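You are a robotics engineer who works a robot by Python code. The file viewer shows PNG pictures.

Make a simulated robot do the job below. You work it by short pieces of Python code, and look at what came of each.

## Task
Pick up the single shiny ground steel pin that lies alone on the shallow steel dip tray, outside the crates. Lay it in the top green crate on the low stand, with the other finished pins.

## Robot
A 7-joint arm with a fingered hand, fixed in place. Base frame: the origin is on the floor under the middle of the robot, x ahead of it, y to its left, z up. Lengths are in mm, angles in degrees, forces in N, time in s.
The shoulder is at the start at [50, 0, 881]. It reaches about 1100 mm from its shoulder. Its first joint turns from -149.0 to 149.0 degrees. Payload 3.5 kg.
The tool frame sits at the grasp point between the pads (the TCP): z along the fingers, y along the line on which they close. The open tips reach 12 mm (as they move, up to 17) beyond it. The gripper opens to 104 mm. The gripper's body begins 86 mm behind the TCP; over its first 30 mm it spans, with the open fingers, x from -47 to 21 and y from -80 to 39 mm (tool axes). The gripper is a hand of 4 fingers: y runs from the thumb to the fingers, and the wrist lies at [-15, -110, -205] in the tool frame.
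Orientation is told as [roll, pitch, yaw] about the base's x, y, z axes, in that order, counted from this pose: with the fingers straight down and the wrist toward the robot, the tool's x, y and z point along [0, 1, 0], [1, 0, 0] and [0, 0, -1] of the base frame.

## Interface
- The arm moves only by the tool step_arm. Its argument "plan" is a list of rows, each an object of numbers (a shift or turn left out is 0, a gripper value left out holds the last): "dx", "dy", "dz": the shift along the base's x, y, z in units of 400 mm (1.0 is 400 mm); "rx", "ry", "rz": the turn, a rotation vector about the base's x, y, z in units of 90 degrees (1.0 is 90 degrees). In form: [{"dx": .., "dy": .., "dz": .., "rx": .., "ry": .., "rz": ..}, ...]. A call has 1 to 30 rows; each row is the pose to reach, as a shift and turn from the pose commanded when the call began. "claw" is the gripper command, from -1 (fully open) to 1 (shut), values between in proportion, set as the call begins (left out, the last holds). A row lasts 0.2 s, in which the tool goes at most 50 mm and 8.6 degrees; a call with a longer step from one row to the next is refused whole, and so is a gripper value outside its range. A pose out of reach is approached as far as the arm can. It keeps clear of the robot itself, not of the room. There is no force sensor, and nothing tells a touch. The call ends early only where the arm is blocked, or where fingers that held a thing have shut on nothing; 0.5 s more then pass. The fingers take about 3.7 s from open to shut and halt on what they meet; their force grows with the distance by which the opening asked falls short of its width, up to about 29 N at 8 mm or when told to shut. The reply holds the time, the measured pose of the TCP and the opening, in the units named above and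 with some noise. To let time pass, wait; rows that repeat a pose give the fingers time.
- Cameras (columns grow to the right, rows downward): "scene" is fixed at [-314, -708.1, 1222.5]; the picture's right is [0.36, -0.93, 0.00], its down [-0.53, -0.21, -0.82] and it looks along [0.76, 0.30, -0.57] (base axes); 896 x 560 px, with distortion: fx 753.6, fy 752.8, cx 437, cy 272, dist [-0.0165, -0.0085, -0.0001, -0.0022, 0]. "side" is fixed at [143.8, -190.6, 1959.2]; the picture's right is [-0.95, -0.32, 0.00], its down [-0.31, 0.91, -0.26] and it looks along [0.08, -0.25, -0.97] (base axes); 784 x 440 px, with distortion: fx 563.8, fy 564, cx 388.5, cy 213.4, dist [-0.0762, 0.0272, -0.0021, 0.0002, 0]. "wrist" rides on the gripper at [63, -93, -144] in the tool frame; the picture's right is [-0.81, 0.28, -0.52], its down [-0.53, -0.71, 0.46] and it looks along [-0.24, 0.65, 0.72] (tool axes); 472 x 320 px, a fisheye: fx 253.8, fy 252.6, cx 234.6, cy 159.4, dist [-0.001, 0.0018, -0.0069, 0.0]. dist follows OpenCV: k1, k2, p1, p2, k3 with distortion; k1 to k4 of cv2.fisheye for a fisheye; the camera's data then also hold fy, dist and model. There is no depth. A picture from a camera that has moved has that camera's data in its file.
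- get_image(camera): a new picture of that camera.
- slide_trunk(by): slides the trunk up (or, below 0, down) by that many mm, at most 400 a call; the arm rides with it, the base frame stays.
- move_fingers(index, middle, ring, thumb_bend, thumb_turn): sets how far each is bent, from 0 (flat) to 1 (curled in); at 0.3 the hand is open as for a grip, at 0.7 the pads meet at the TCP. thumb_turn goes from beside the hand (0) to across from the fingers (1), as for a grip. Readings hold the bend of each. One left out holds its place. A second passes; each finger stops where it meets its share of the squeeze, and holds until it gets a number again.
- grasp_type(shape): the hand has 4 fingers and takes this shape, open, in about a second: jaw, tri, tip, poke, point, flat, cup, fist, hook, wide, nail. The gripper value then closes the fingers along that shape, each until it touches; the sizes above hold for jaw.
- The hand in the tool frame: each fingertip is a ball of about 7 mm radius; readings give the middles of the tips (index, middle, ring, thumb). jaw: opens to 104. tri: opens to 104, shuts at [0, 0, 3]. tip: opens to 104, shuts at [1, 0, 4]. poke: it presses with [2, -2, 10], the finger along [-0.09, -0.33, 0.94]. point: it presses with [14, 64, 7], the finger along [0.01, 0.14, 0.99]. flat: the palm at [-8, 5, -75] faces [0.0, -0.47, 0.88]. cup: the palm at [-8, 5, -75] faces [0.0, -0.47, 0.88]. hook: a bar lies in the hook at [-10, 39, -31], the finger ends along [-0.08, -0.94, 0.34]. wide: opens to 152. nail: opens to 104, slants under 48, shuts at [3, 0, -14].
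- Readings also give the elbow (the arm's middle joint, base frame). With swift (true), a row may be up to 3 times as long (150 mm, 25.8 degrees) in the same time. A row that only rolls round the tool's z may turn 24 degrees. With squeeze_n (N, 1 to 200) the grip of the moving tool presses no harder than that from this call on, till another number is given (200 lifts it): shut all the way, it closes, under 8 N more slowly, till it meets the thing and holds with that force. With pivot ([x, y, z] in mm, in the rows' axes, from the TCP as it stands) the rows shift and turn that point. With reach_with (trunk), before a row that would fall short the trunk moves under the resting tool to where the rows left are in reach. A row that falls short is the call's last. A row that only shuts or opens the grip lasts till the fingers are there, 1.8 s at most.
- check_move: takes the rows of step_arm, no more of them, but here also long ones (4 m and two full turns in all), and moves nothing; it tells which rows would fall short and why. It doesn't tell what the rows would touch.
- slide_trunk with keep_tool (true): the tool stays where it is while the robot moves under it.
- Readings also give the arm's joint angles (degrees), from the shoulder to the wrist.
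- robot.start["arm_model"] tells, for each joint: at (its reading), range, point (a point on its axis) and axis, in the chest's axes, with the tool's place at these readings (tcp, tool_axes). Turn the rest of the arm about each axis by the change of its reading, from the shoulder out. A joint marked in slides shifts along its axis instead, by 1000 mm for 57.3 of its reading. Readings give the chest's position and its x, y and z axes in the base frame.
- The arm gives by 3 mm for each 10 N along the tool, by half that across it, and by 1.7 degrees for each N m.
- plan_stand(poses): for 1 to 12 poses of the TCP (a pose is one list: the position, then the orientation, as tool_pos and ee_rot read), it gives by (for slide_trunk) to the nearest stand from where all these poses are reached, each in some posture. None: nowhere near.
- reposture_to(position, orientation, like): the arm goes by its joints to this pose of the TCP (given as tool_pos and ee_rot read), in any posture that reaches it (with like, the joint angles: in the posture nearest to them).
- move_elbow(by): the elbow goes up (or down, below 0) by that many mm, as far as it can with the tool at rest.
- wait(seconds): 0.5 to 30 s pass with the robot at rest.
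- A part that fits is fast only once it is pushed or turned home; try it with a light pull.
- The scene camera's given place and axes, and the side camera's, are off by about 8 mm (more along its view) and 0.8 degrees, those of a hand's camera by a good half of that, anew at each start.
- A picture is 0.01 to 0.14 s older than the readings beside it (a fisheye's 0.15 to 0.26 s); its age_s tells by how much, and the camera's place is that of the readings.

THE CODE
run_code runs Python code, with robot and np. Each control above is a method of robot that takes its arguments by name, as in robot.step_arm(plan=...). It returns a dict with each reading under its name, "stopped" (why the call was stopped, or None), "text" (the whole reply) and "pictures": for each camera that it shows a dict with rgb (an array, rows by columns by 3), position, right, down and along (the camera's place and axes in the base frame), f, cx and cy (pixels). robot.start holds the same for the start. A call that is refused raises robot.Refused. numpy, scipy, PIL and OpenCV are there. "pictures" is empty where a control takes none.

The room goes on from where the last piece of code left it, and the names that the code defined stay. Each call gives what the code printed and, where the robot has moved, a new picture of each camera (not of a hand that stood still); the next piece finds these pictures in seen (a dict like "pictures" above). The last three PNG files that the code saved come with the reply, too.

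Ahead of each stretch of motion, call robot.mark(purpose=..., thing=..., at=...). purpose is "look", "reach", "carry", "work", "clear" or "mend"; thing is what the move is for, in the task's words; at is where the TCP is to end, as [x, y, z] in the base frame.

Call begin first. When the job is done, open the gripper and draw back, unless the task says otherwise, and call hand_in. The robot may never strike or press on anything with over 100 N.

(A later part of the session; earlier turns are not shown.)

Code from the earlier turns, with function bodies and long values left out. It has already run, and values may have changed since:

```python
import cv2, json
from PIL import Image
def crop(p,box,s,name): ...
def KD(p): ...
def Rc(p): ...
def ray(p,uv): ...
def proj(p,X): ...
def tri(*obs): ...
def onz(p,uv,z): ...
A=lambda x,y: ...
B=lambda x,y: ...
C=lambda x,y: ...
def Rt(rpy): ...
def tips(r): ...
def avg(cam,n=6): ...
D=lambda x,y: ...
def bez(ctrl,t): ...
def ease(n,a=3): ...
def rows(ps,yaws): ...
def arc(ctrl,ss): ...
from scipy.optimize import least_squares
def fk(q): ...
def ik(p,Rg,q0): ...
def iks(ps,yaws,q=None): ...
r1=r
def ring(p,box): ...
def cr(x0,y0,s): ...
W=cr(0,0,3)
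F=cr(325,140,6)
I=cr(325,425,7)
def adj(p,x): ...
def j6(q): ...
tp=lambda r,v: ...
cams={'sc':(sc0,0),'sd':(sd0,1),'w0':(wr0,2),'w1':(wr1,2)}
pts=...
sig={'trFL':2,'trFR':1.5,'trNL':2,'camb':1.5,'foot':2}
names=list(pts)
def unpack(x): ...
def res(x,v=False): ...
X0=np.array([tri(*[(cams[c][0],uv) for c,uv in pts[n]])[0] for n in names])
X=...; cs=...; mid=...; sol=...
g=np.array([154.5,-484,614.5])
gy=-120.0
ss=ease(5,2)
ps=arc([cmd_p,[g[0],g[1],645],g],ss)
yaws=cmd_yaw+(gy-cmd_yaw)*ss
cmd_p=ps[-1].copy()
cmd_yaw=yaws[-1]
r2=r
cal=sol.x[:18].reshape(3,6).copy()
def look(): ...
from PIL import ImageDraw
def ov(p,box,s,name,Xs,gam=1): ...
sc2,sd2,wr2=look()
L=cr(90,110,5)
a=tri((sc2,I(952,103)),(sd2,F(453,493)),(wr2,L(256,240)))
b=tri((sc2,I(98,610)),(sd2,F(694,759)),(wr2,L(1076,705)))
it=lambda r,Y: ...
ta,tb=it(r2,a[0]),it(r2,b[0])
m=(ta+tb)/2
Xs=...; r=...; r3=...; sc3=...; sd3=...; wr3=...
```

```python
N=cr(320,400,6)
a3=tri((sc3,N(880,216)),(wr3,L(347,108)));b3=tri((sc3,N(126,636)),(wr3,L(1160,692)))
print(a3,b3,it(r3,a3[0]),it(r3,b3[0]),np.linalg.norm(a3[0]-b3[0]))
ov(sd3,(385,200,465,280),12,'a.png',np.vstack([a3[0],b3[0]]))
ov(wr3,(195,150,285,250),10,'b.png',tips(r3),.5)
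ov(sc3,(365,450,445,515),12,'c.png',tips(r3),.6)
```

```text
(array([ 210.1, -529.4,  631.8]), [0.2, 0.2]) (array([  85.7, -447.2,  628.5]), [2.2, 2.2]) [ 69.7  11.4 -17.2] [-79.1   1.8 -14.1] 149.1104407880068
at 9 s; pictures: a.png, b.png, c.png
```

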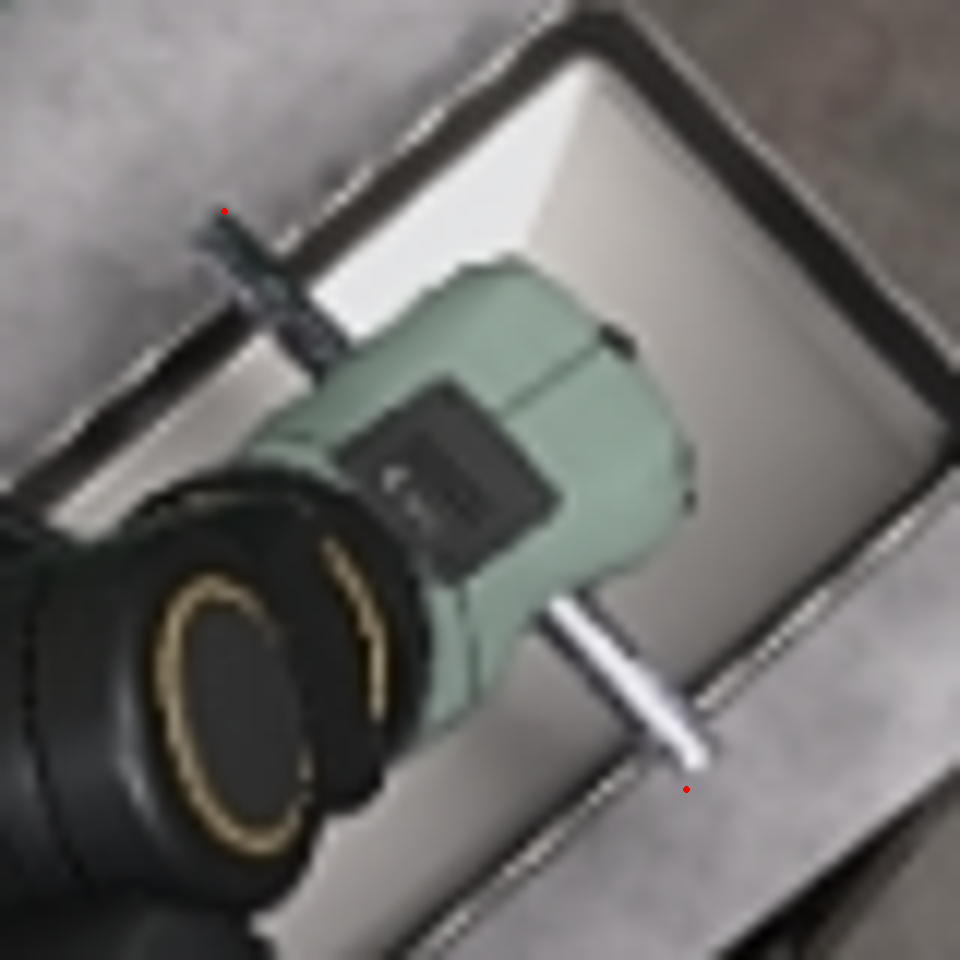

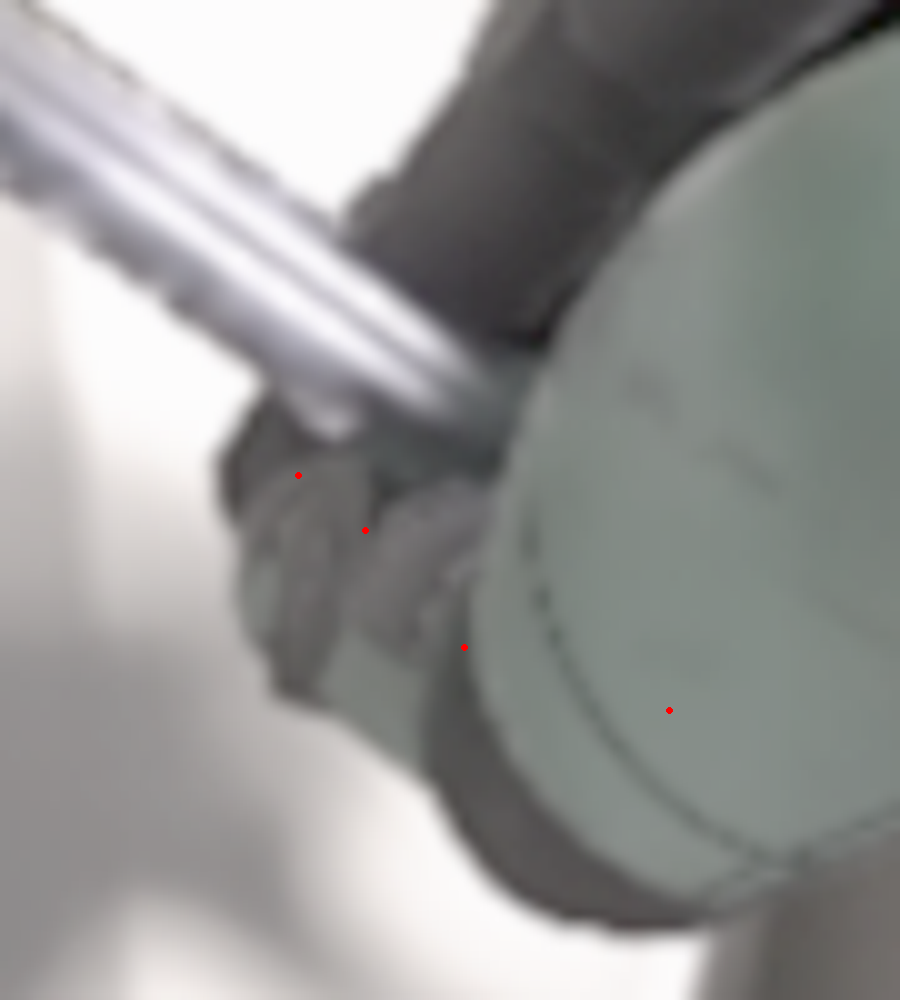

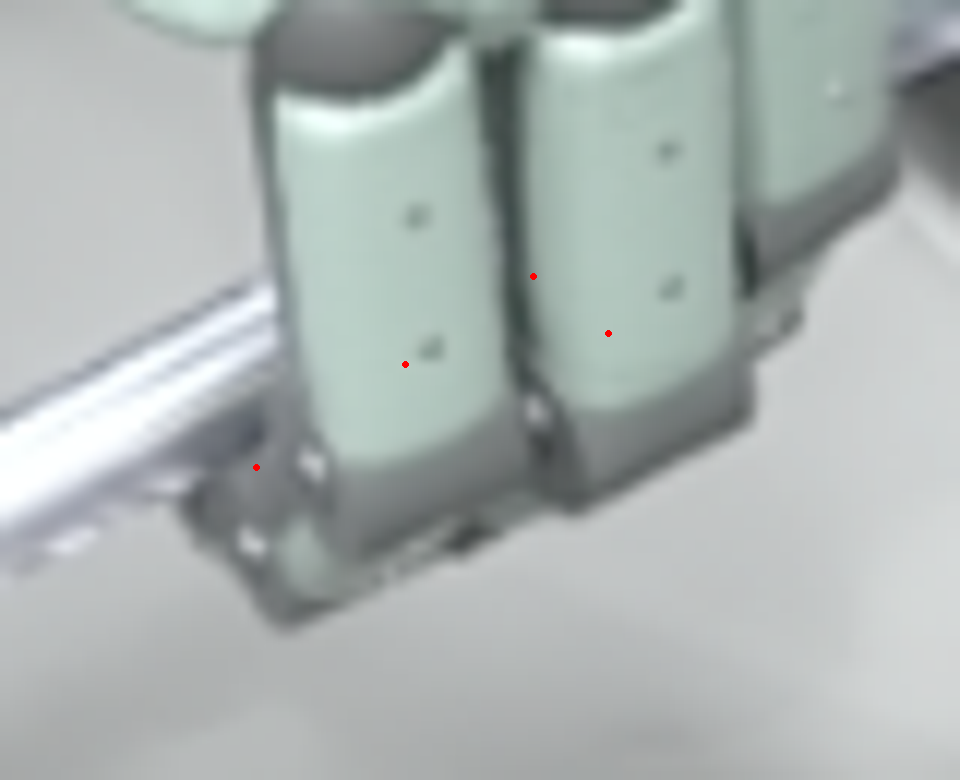

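```python
O=cr(365,450,12)
def onx(p,uv,r,x):
    o,d=ray(p,uv);o=it(r,o);d=Rt(r['ee_rot']).T@d;return o+d*(x-o[0])/d[0]
print('ring joints now',onx(sc3,O(250,540),r3,-35.5),onx(sc3,O(312,462),r3,-38),onx(sc3,O(365,50),r3,-33))
print('ring joints before',onx(sc2,N(466,642),r2,-35.5),onx(sc2,N(474,572),r2,-38),onx(sc2,N(450,320),r2,-33))
U=cr(385,200,12)
a3=tri((sc3,N(880,216)),(wr3,L(347,108)),(sd3,U(207,228)));b3=tri((sc3,N(126,636)),(wr3,L(1160,692)),(sd3,U(704,766)))
print(a3,b3,it(r3,a3[0]),it(r3,b3[0]))
w=avg('wrist');print('change in wrist picture',np.abs(w['rgb'].astype(float)-wr3['rgb'])[120:260,150:330].mean(),np.abs(w['rgb'].astype(float)-wr3['rgb'])[120:260,150:330].max())
cc=np.mean([X[k] for k in('cNL','cNR','cFR','cFL')],0)
u=(X['cFL']+X['cFR']-X['cNL']-X['cNR']);u[2]=0;u/=np.linalg.norm(u);vv=np.array([-u[1],u[0],0]);cy_=np.degrees(np.arctan2(u[1],u[0]))
cf=lambda Y:np.array([(Y-cc)@u,(Y-cc)@vv,Y[2]])
print(cc,cy_,[cf(X[k]) for k in('cNL','cNR','cFR','cFL')])
print('inner',[cf(onz(sc3,D(*q),772)) for q in[(88,266),(440,524),(980,254),(611,63)]])
for a_,b_ in [((608,274),(208,425)),((583,285),(228,455)),((561,296),(250,476)),((526,299),(258,514)),((500,310),(277,542)),((373,369),(362,648)),((288,403),(429,728))]:
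    Y,e=tri((sc3,D(*a_)),(sd3,C(*b_)));print(cf(Y),e)
# top view of the pin layer from both cameras
uu,v2=np.meshgrid(np.arange(-150,150,.25),np.arange(100,-100,-.25))
Y=cc*[1,1,0]+uu[...,None]*u+v2[...,None]*vv+[0,0,689]
ims=[]
for p in(sc3,sd3):
    m=proj(p,Y.reshape(-1,3)).reshape(*uu.shape,2).astype(np.float32)
    im=cv2.remap(p['rgb'],m[...,0],m[...,1],cv2.INTER_CUBIC);cv2.line(im,(600,0),(600,800),(255,0,0),1);cv2.line(im,(0,400),(1200,400),(255,0,0),1);ims.append(im)
Image.fromarray(ims[0]).save('a.png');Image.fromarray(ims[1]).save('b.png')
```

```text
ring joints now [-35.5  16.2  -9.5] [-38.   29.9 -34.1] [-33.   32.6 -79.8]
ring joints before [-35.5  36.  -11. ] [-38.   43.1 -36.8] [-33.   32.4 -80.2]
(array([ 211.2, -527.8,  631.3]), [1.4, 1.9, 2.8]) (array([  84.7, -449.2,  629.6]), [0.9, 4.1, 3.5]) [ 69.9   9.4 -16.7] [-79.    4.1 -15.2]
change in wrist picture 1.2451984126984128 5.0
[ 407.8 -639.6  771.8] -33.38051847748058 [array([-149.3,   99.1,  772.2]), array([-149.7,  -99.1,  771.6]), array([148.8, -99.3, 771.7]), array([150.2,  99.3, 771.8])]
inner [array([-135. ,   88.8,  772. ]), array([-134.5,  -88.6,  772. ]), array([136.3, -89.1, 772. ]), array([138.3,  89.4, 772. ])]
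[127.5  62.7 685.7] [0.3, 0.3]
[112.4  63.5 685.1] [0.2, 0.2]
[ 98.4  62.3 685.7] [0.5, 0.5]
[ 83.4  68.9 686. ] [0.3, 0.3]
[ 69.   69.8 685.4] [0.3, 0.3]
[  7.1  71.8 681.4] [5.5, 5.5]
[-38.5  71.1 684. ] [6.2, 6.2]
at 9 s; pictures: a.png, b.png
```

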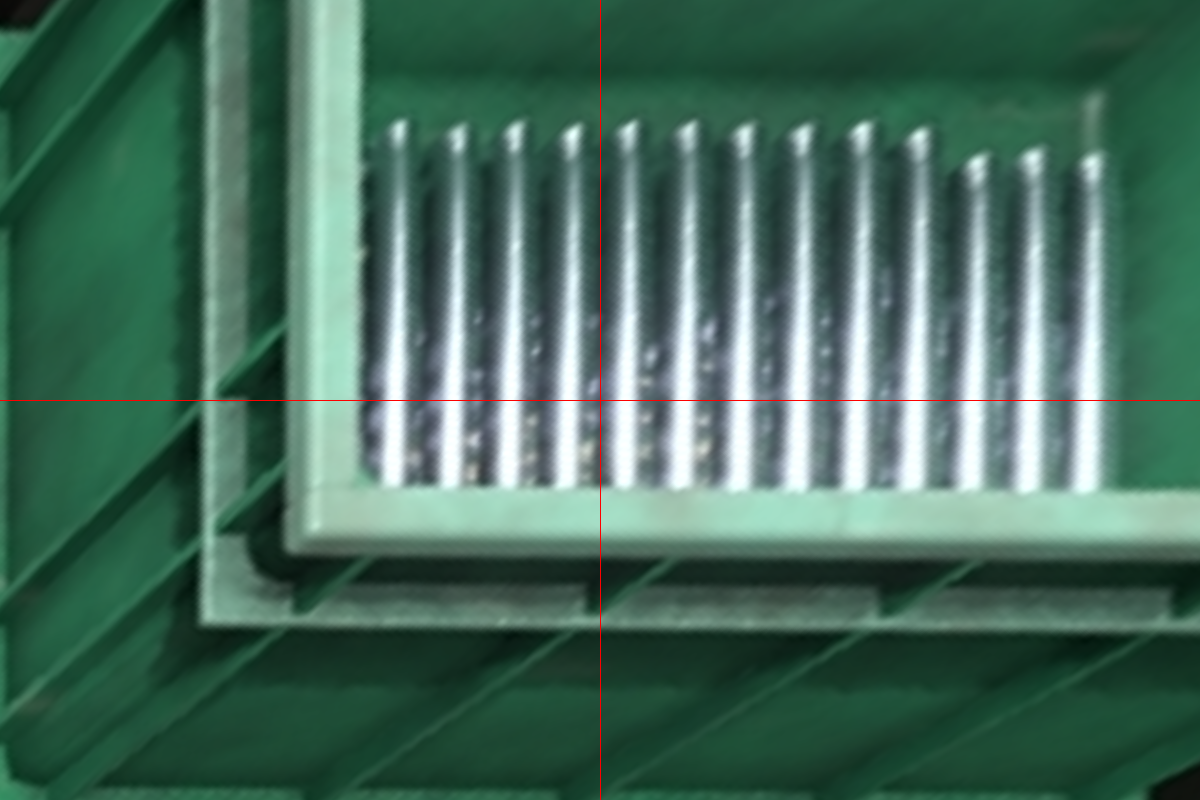

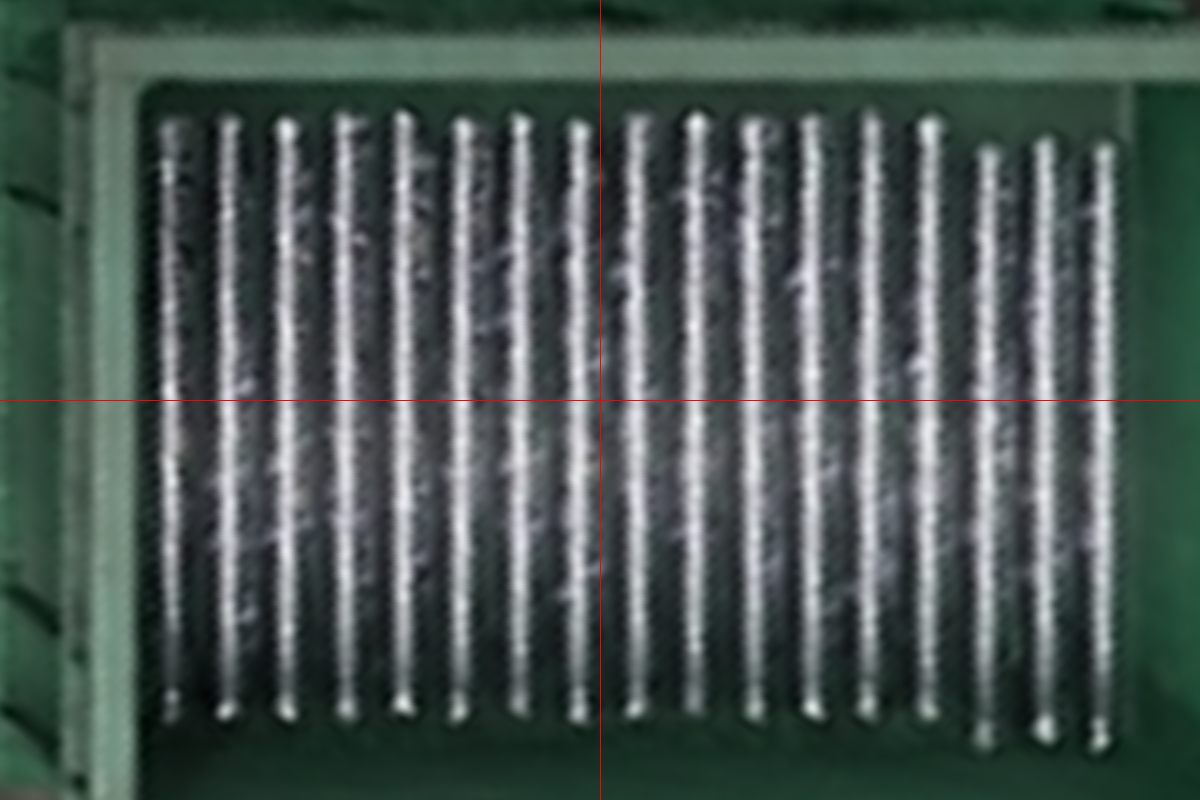

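```python
py_=-30.6
tgt=cc*[1,1,0]+1*u+1.5*vv
above=tgt+[0,0,778]
ss=ease(24,5)
ctrl=[cmd_p,cmd_p+[0,0,150],cmd_p+[0,-30,270],tgt+[-40,25,880],tgt+[0,0,850],above]
ps=arc(ctrl,ss)
k=np.clip((ss-.08)/.87,0,1);k=k*k*(3-2*k)*.5+k*.5
yaws=cmd_yaw+(py_-cmd_yaw)*k
Q=iks(ps,yaws,r3['joint angles'])
for p,y,q in zip(ps,yaws,Q):
    print(p,round(y,1),'ext',round(q[2]*34.9),'tcp',cf(p),'pin end',cf(p+Rt([0,0,y])@[70,10,-16]))
plan=rows(ps,yaws);print(robot.check_move(plan=plan)['text'])
```

```text
[ 154.5 -484.   618.1] -120.0 ext 12 tcp [-297.1   -9.5  618.1] pin end [-226.7  -15.3  634.1]
[ 154.5 -484.1  626.9] -120.0 ext 11 tcp [-297.1   -9.5  626.9] pin end [-226.6  -15.4  642.9]
[ 154.6 -484.4  640.8] -120.0 ext 10 tcp [-296.8   -9.7  640.8] pin end [-226.4  -15.6  656.8]
[ 155.  -485.2  659.8] -119.4 ext 9 tcp [-296.1  -10.2  659.8] pin end [-225.5  -15.4  675.8]
[ 156.2 -487.1  683.9] -116.4 ext 7 tcp [-294.   -11.1  683.9] pin end [-223.3  -12.5  699.9]
[ 159.  -490.3  709.4] -112.3 ext 8 tcp [-289.9  -12.3  709.4] pin end [-219.3   -8.7  725.4]
[ 163.8 -494.9  734.2] -107.6 ext 12 tcp [-283.3  -13.5  734.2] pin end [-213.3   -4.   750.2]
[ 171.3 -501.1  758.1] -102.2 ext 19 tcp [-273.7  -14.5  758.1] pin end [-204.8    1.4  774.1]
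[ 181.8 -508.9  780.2] -96.4 ext 31 tcp [-260.6  -15.3  780.2] pin end [-193.7    7.5  796.2]
[ 195.4 -518.3  800. ] -90.2 ext 46 tcp [-244.1  -15.6  800. ] pin end [-180.    14.3  816. ]
[ 211.8 -528.9  816.8] -83.8 ext 64 tcp [-224.6  -15.4  816.8] pin end [-164.3   21.5  832.8]
[ 230.5 -540.3  830.3] -77.2 ext 84 tcp [-202.7  -14.7  830.3] pin end [-147.    28.9  846.3]
[ 250.8 -552.3  840.7] -70.6 ext 105 tcp [-179.2  -13.5  840.7] pin end [-128.9   36.2  856.7]
[ 272.2 -564.5  847.9] -64.1 ext 127 tcp [-154.5  -11.9  847.9] pin end [-110.2   43.1  863.9]
[ 294.4 -576.9  852.3] -57.7 ext 150 tcp [-129.2  -10.1  852.3] pin end [-91.2  49.6 868.3]
[ 317.  -589.2  853.8] -51.7 ext 173 tcp [-103.6   -7.9  853.8] pin end [-72.1  55.4 869.8]
[ 339.6 -601.4  852.1] -46.1 ext 196 tcp [-78.   -5.6 852.1] pin end [-52.9  60.5 868.1]
[ 361.8 -613.2  846.8] -41.0 ext 218 tcp [-52.9  -3.3 846.8] pin end [-33.8  64.8 862.8]
[ 382.7 -624.3  836.5] -36.5 ext 238 tcp [-29.4  -1.1 836.5] pin end [-15.7  68.3 852.5]
[ 398.7 -632.9  820.7] -33.0 ext 252 tcp [-11.3   0.6 820.7] pin end [ -1.8  70.7 836.7]
[ 406.4 -637.1  803.9] -30.7 ext 258 tcp [ -2.5   1.3 803.9] pin end [  4.2  71.7 819.9]
[ 408.9 -638.5  790.3] -30.6 ext 258 tcp [  0.3   1.5 790.3] pin end [  6.9  71.9 806.3]
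[ 409.4 -638.9  781.6] -30.6 ext 257 tcp [  1.    1.5 781.6] pin end [  7.5  71.9 797.6]
[ 409.5 -638.9  778. ] -30.6 ext 257 tcp [  1.    1.5 778. ] pin end [  7.6  71.9 794. ]
every row is in reach
fingertips at the last pose, as now bent (base frame): [[420.0, -639.0, 775.0], [405.0, -650.0, 777.0], [400.0, -666.0, 779.0], [412.0, -641.0, 780.0]]
at 9 s; pictures: scene, wrist, side
```

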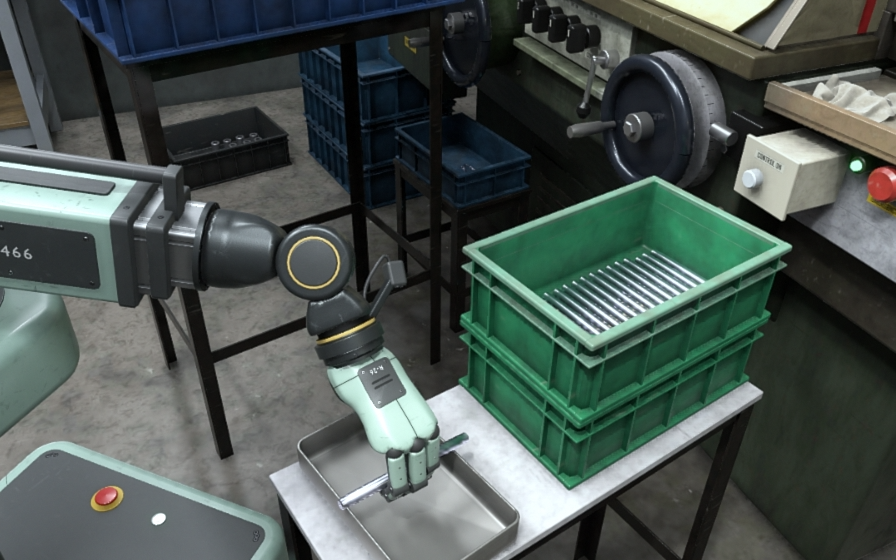

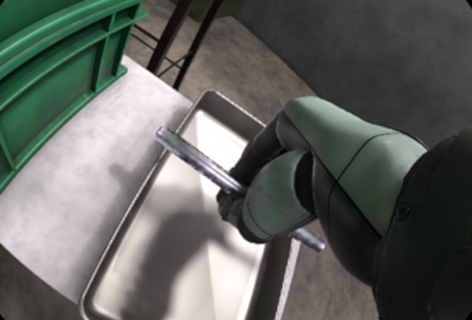

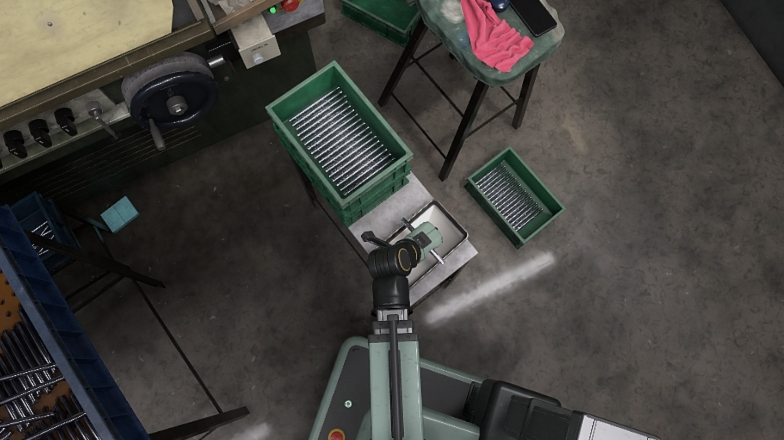

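```python
robot.mark(purpose='carry',thing='ground steel pin into the top green crate',at=(tgt+[0,0,702]).tolist())
r=robot.step_arm(plan=plan);print(r['text'],r['stopped']);r4=r
cmd_p=ps[-1].copy();cmd_yaw=yaws[-1]
sc4,sd4,wr4=look()
Xs=np.vstack([tips(r),tp(r,[69.8,10.4,-17]),tp(r,[-79,3,-14.7])])
ov(sc4,(540,160,720,300),6,'a.png',Xs);ov(wr4,(90,110,330,300),5,'b.png',Xs,.7);ov(sd4,(255,50,425,230),6,'c.png',Xs)
```

```text
time_s: 14.0
tool_pos: [409.7, -640.0, 778.6]
ee_rot: [0.1, 0.0, -30.6]
opening: 1.2
shape: jaw
bend: [0.7, 0.72, 0.71, 0.74, 1.0]
fingertips: [[7.0, 8.5, 4.2], [-10.3, 1.8, 0.0], [-26.9, 4.3, -1.2], [0.9, 3.1, -1.2]]
joint angles: [66.7, 99.0, 7.4, 7.4, 22.3, -69.3, -38.5]
elbow: [268.1, -504.5, 966.9]
joints allow a turn about the tool's z of: [140.0, -40.0]
trunk travel left (down, up): [-366.0, 344.0]
chest position: [-0.4, -0.4, 880.3]
chest axes: [[1.0, 0.0, 0.0007], [0.0, 1.0, 0.0006], [-0.0007, -0.0006, 1.0]] None
at 14 s; pictures: scene, wrist, side, a.png, b.png, c.png
```

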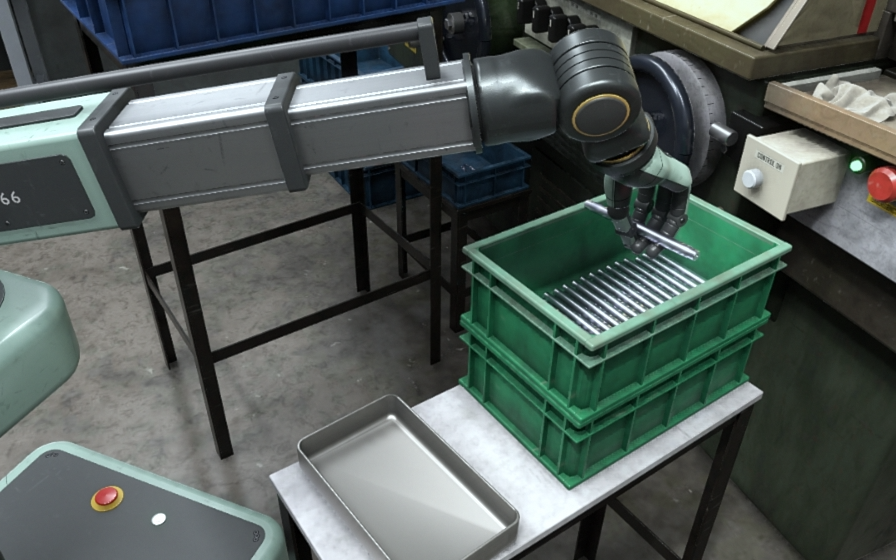

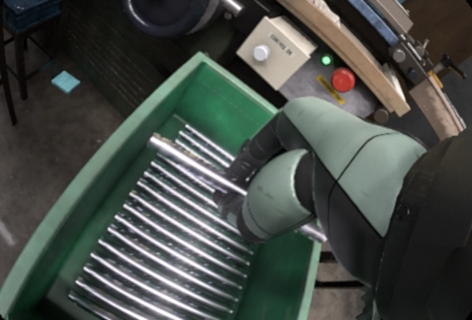

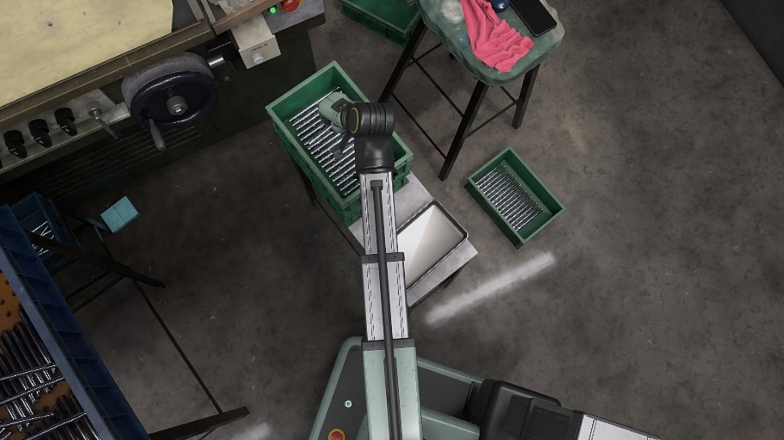

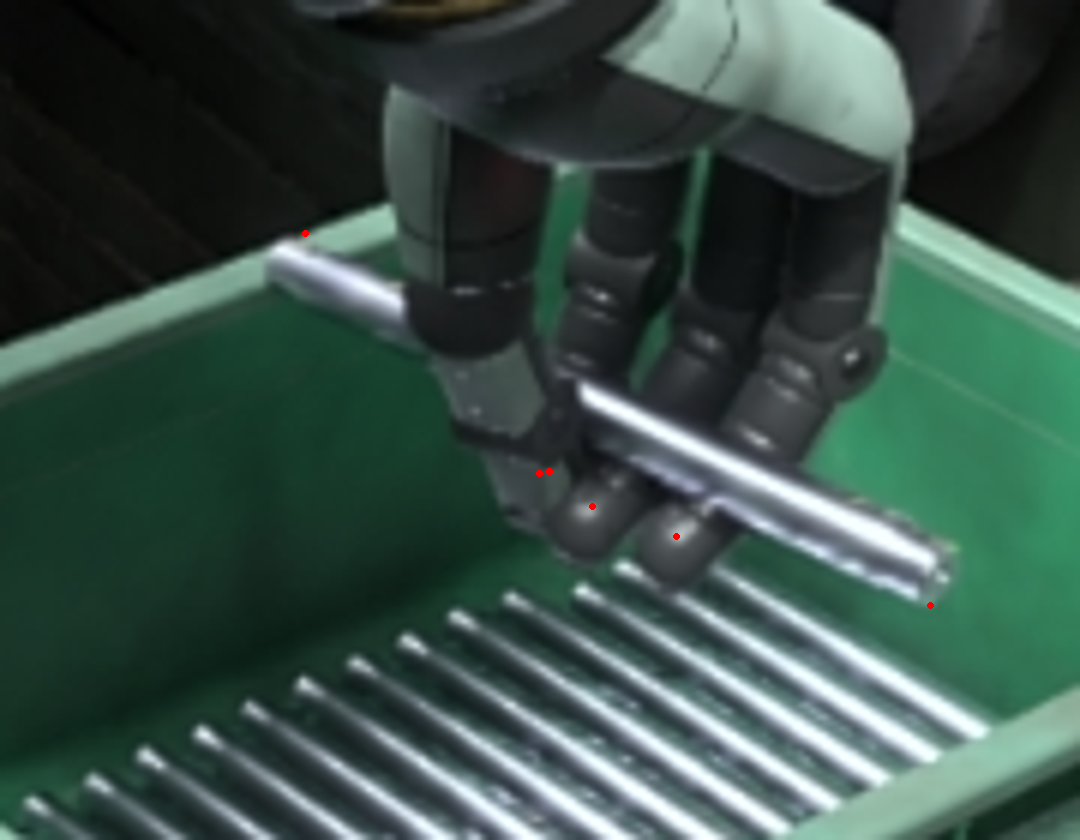

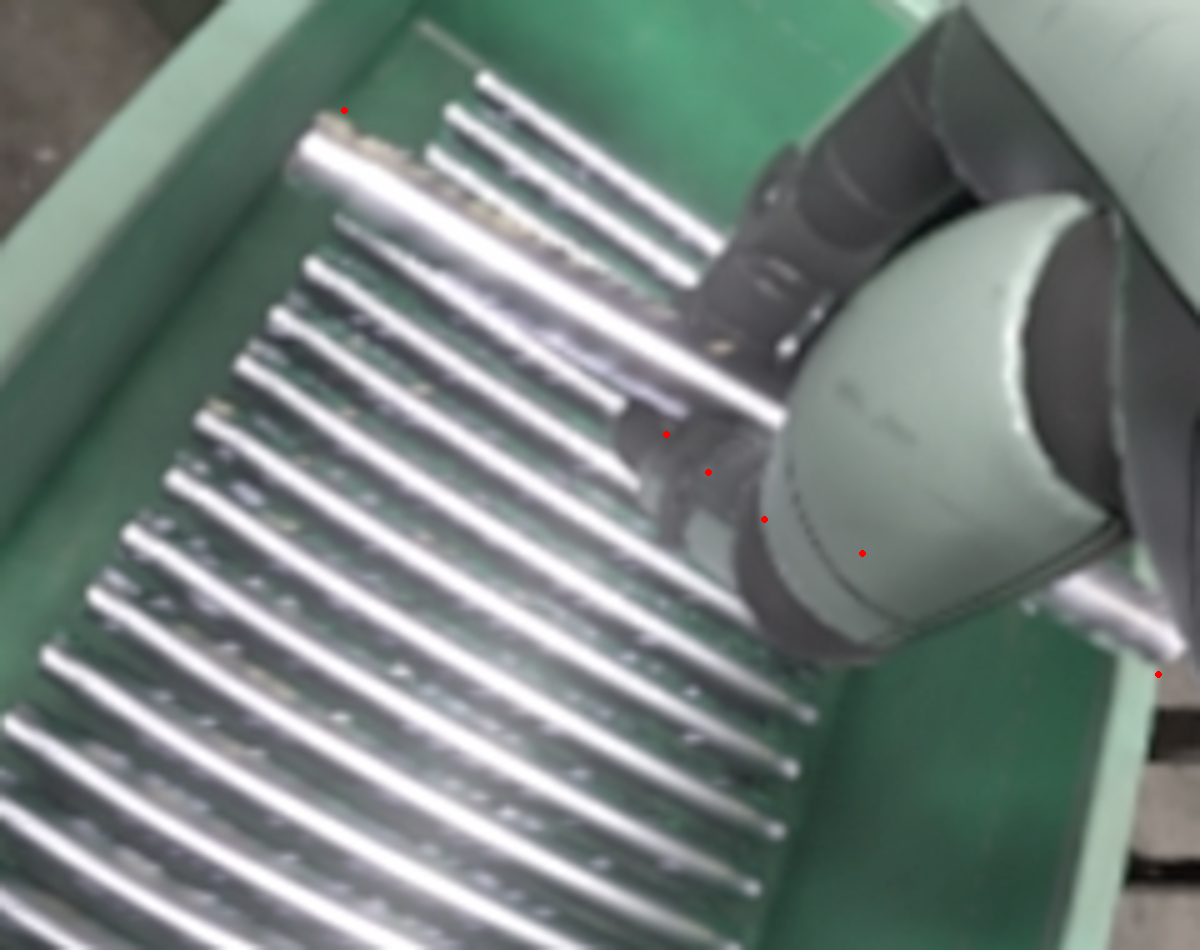

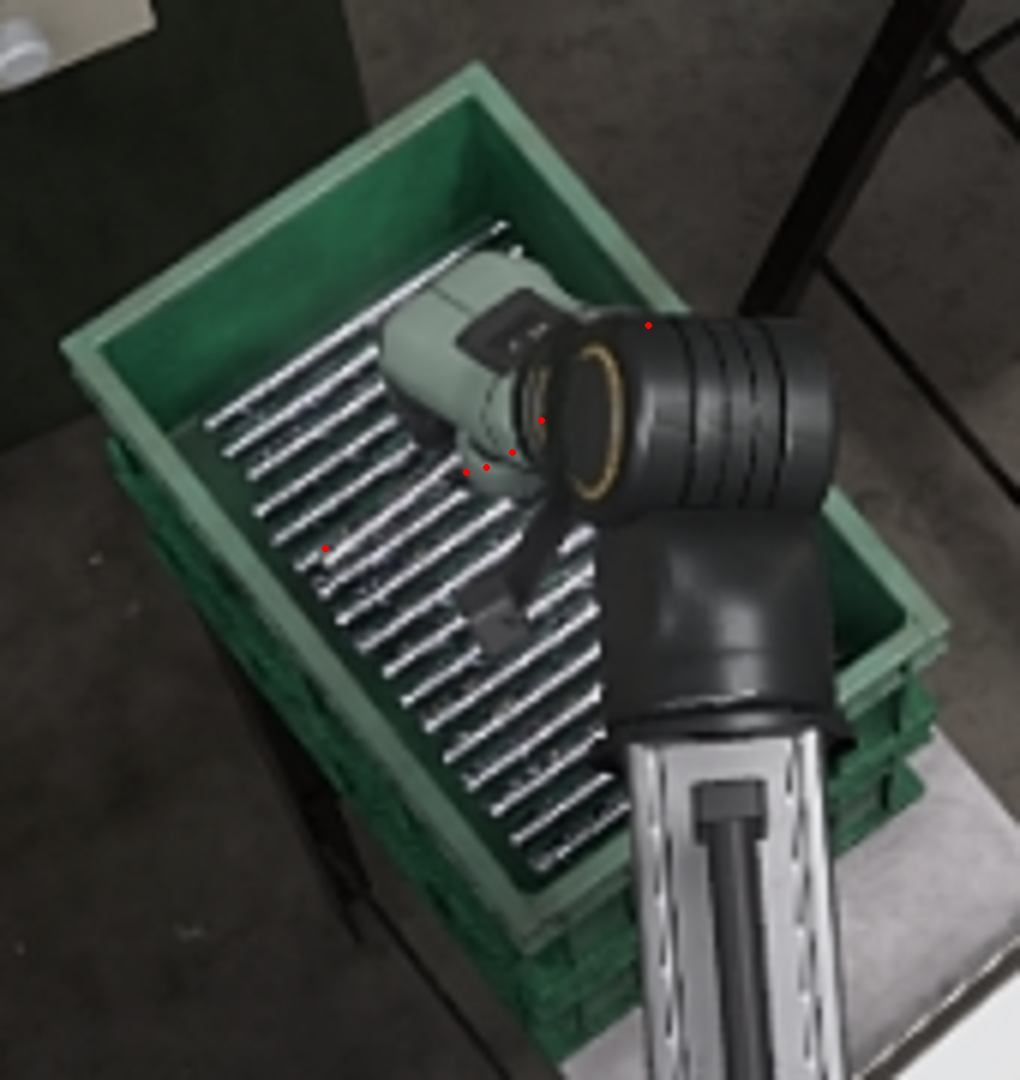

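```python
V=cr(540,160,6)
a4=tri((sc4,V(276,260)),(wr4,L(308,148)),(sd4,C(324,562)));print(a4,tri((sc4,V(276,260)),(wr4,L(308,148))))
b4=tri((sc4,V(941,571)),(wr4,L(1185,640)));print(b4)
print('tool',it(r4,a4[0]),it(r4,b4[0]),'crate',cf(a4[0]),cf(b4[0]),np.linalg.norm(a4[0]-b4[0]))
for a_,b_,c_ in [((608,274),(208,425),(484,78)),((583,285),(228,455),(451,110)),((561,296),(250,476),(432,154))]:
    Y,e=tri((sc3,D(*a_)),(sd3,C(*b_)),(wr4,L(*c_)));print(cf(Y),e,cf(tri((sc3,D(*a_)),(wr4,L(*c_)))[0]))
print('cFL in wrist',proj(wr4,X['cFL']))
Y=cc*[1,1,0]+uu[...,None]*u+v2[...,None]*vv+[0,0,688]
m=proj(wr4,Y.reshape(-1,3)).reshape(*uu.shape,2).astype(np.float32)
im=cv2.remap(wr4['rgb'],m[...,0],m[...,1],cv2.INTER_CUBIC);cv2.line(im,(600,0),(600,800),(255,0,0),1);cv2.line(im,(0,400),(1200,400),(255,0,0),1);Image.fromarray(im).save('a.png')
ov(wr4,(0,30,340,320),3,'b.png',np.array([X['cFL']*(1-t)+X['cNL']*t for t in np.linspace(0,.7,8)]+[X['cFR']*(1-t)+X['cNR']*t for t in np.linspace(0,.8,9)]))
print(cf(wr4['position']))
```

```text
(array([ 453.3, -581.6,  789.5]), [1.0, 1.3, 1.3]) (array([ 450.5, -581.3,  791.3]), [0.3, 0.3])
(array([ 375.8, -710.3,  798.7]), [0.8, 0.8])
tool [ 72.5   7.8 -10.8] [-77.8   6.6 -20.2] crate [  6.   73.4 789.5] [ 12.1 -76.7 798.7] 150.56267881351968
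[127.3  62.5 685.7] [0.4, 0.5, 0.5] [126.1  62.  686.5]
[112.5  63.7 685. ] [0.2, 0.2, 0.2] [113.   63.9 684.7]
[ 98.   61.8 685.7] [0.5, 0.7, 0.8] [ 96.5  61.2 686.8]
cFL in wrist [[199.4  50.5]]
[-89.3  55.4 924. ]
at 14 s; pictures: a.png, b.png
```

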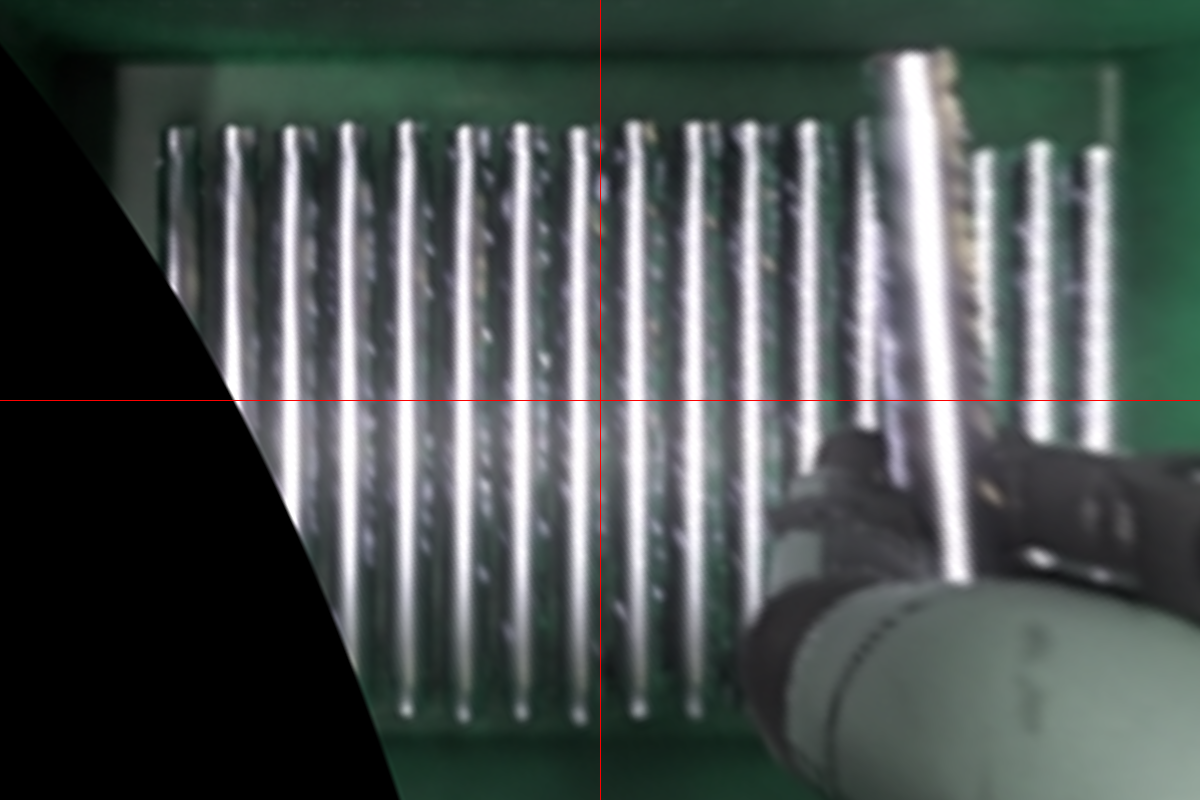

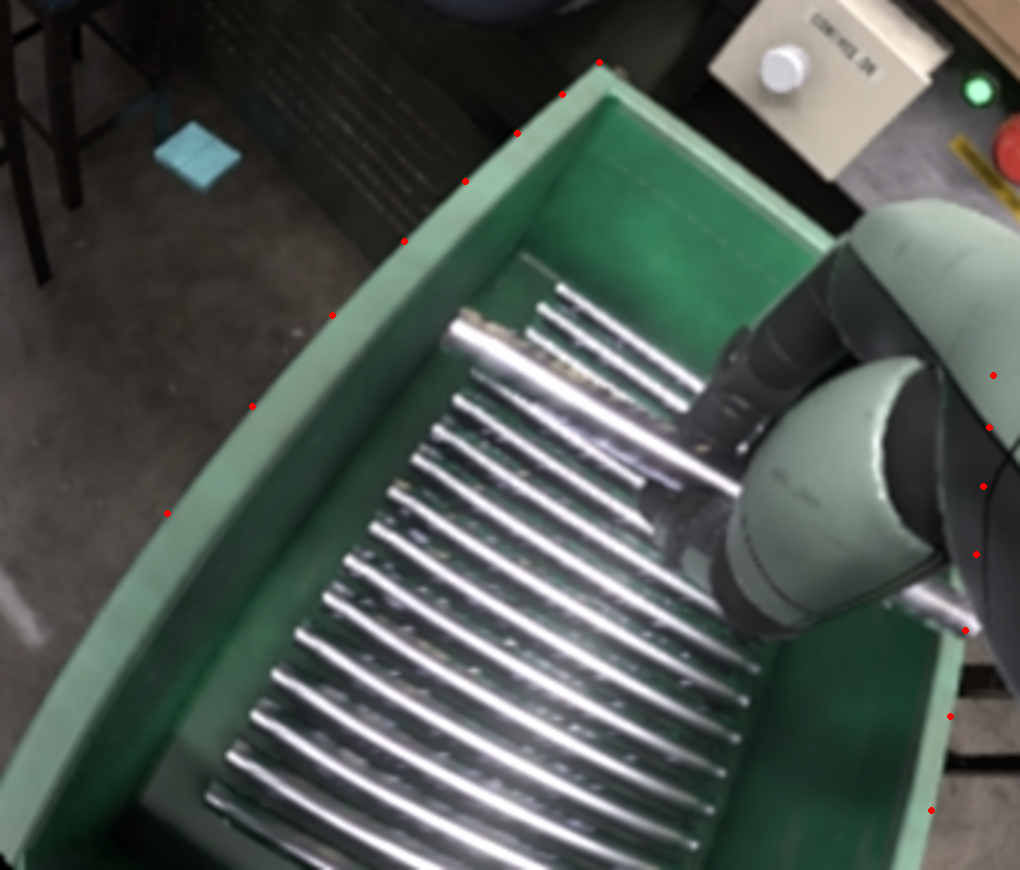

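```python
put=cc*[1,1,0]+1.5*u+0.8*vv+[0,0,701];py_=-33.2
ss=ease(8,3)
ps=np.array([cmd_p+(put-cmd_p)*s for s in ss]);yaws=cmd_yaw+(py_-cmd_yaw)*ss
robot.mark(purpose='carry',thing='ground steel pin into the top green crate',at=put.tolist())
r=robot.step_arm(plan=rows(ps,yaws));print(r['text'],r['stopped']);r5=r
cmd_p=ps[-1].copy();cmd_yaw=yaws[-1];print(put,cf(np.array(r['tool_pos'])))
sc5,sd5,wr5=look()
Xs=np.vstack([tips(r),tp(r,[72.5,7.8,-10.8]),tp(r,[-77.8,6.6,-20.2])])
ov(sc5,(540,210,720,350),6,'a.png',Xs);ov(wr5,(90,110,350,300),5,'b.png',Xs,.7)
```

```text
time_s: 15.9
tool_pos: [410.2, -641.2, 702.3]
ee_rot: [0.4, -0.1, -32.8]
opening: 1.1
shape: jaw
bend: [0.7, 0.72, 0.71, 0.74, 1.0]
fingertips: [[7.0, 8.5, 4.2], [-10.3, 1.8, 0.0], [-27.4, 3.0, -0.1], [0.9, 3.1, -1.2]]
joint angles: [66.5, 92.4, 7.1, 7.1, 22.3, -62.2, -38.6]
elbow: [270.0, -503.2, 902.9]
joints allow a turn about the tool's z of: [150.0, -100.0]
trunk travel left (down, up): [-366.0, 344.0]
chest position: [-0.4, -0.4, 880.3]
chest axes: [[1.0, 0.0, 0.0007], [0.0, 1.0, 0.0006], [-0.0007, -0.0006, 1.0]] None
[ 409.5 -639.7  701. ] [  2.9  -0.  702.3]
at 16 s; pictures: scene, wrist, side, a.png, b.png
```

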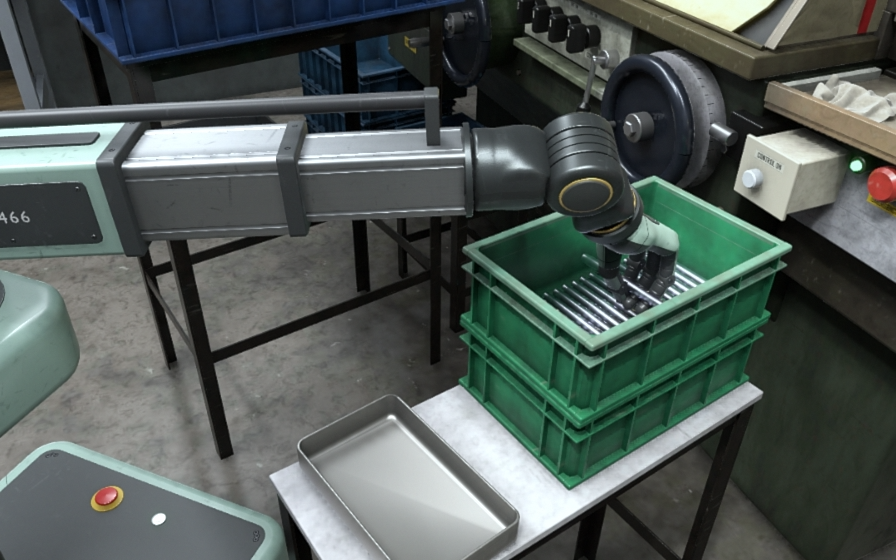

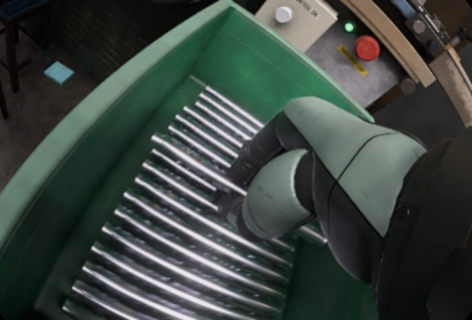

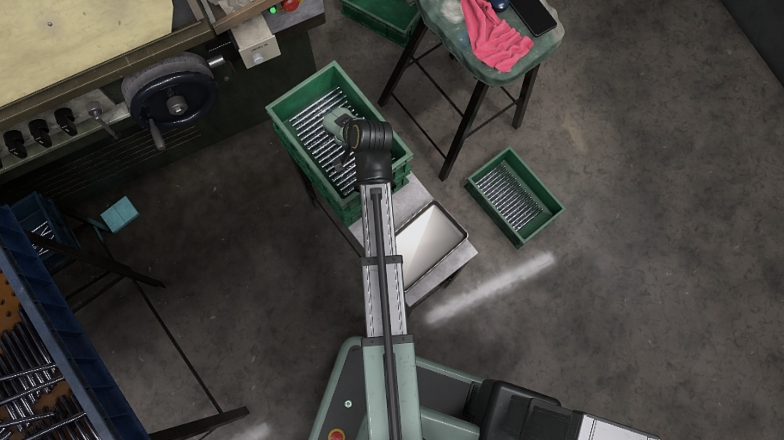

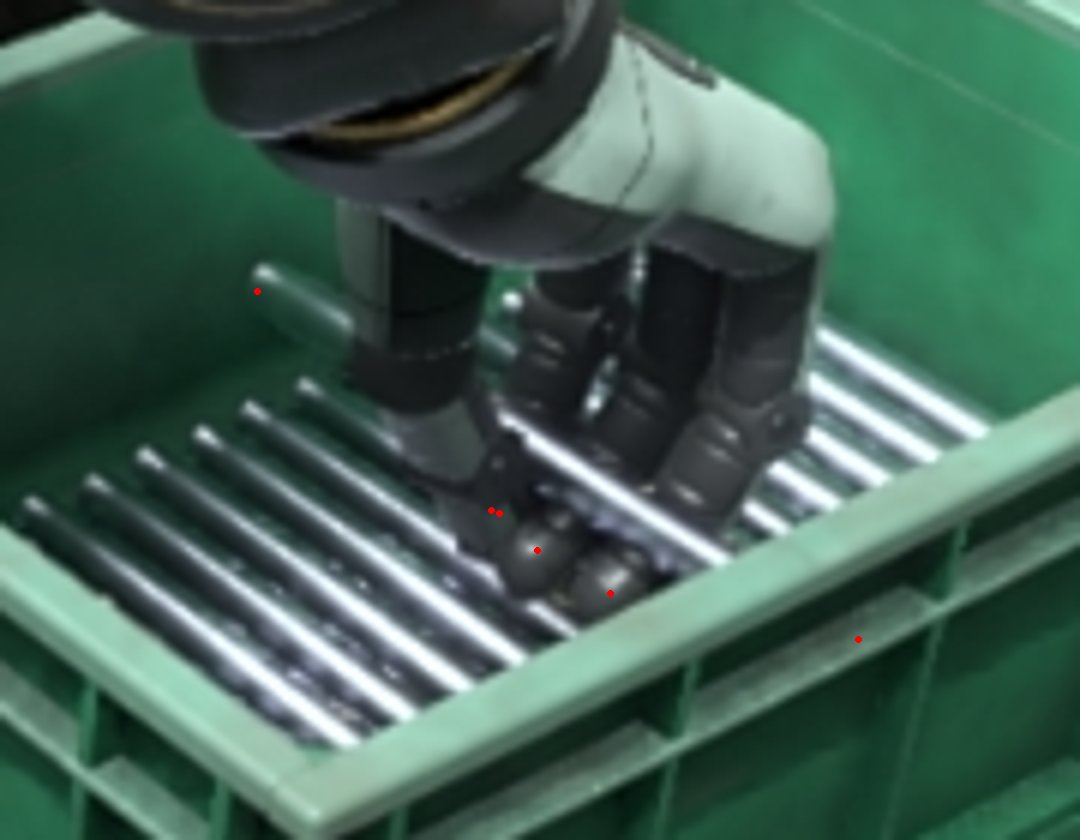

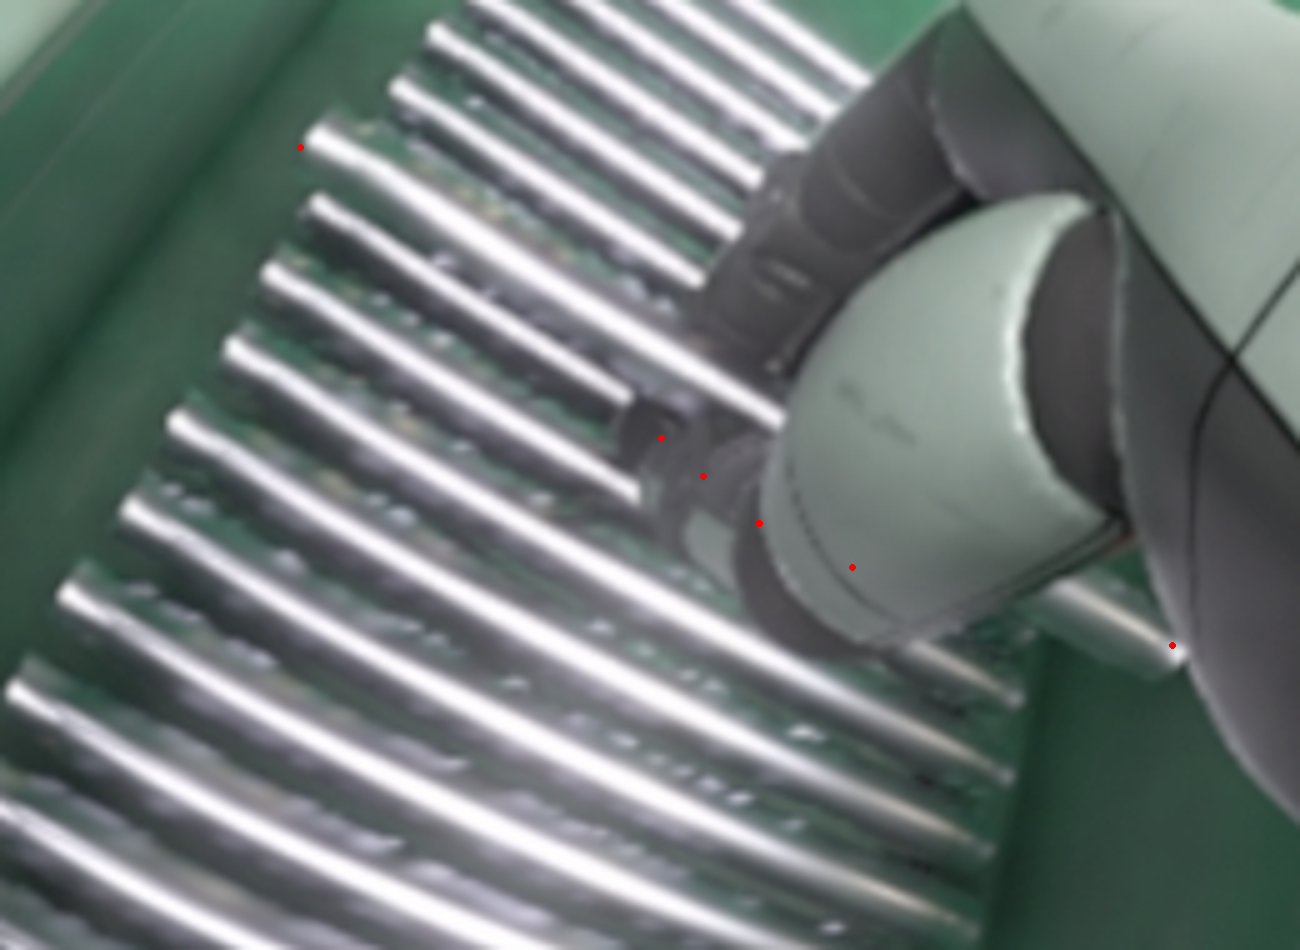

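```python
robot.mark(purpose='clear',thing='ground steel pin in the top green crate',at=put.tolist())
r=robot.step_arm(plan=[{}],claw=0.3);print(r['text'],r['stopped']);r6=r
sc6,sd6,wr6=look()
ov(sc6,(540,210,720,350),6,'a.png',tips(r));ov(wr6,(90,110,350,300),5,'b.png',tips(r),.7)
```

```text
time_s: 17.6
tool_pos: [410.6, -641.2, 702.7]
ee_rot: [0.4, -0.2, -32.9]
opening: 40.1
shape: jaw
bend: [0.53, 0.56, 0.56, 0.55, 1.0]
fingertips: [[5.9, 28.7, 4.2], [-10.9, 25.0, 3.8], [-27.9, 26.4, 0.9], [0.7, -27.6, 3.3]]
joint angles: [66.5, 92.4, 7.1, 7.1, 22.4, -62.1, -38.6]
elbow: [270.0, -503.2, 902.9]
joints allow a turn about the tool's z of: [150.0, -100.0]
trunk travel left (down, up): [-366.0, 344.0]
chest position: [-0.5, -0.2, 880.3]
chest axes: [[1.0, 0.0, 0.0008], [0.0, 1.0, 0.0004], [-0.0008, -0.0004, 1.0]] None
at 18 s; pictures: scene, wrist, side, a.png, b.png
```

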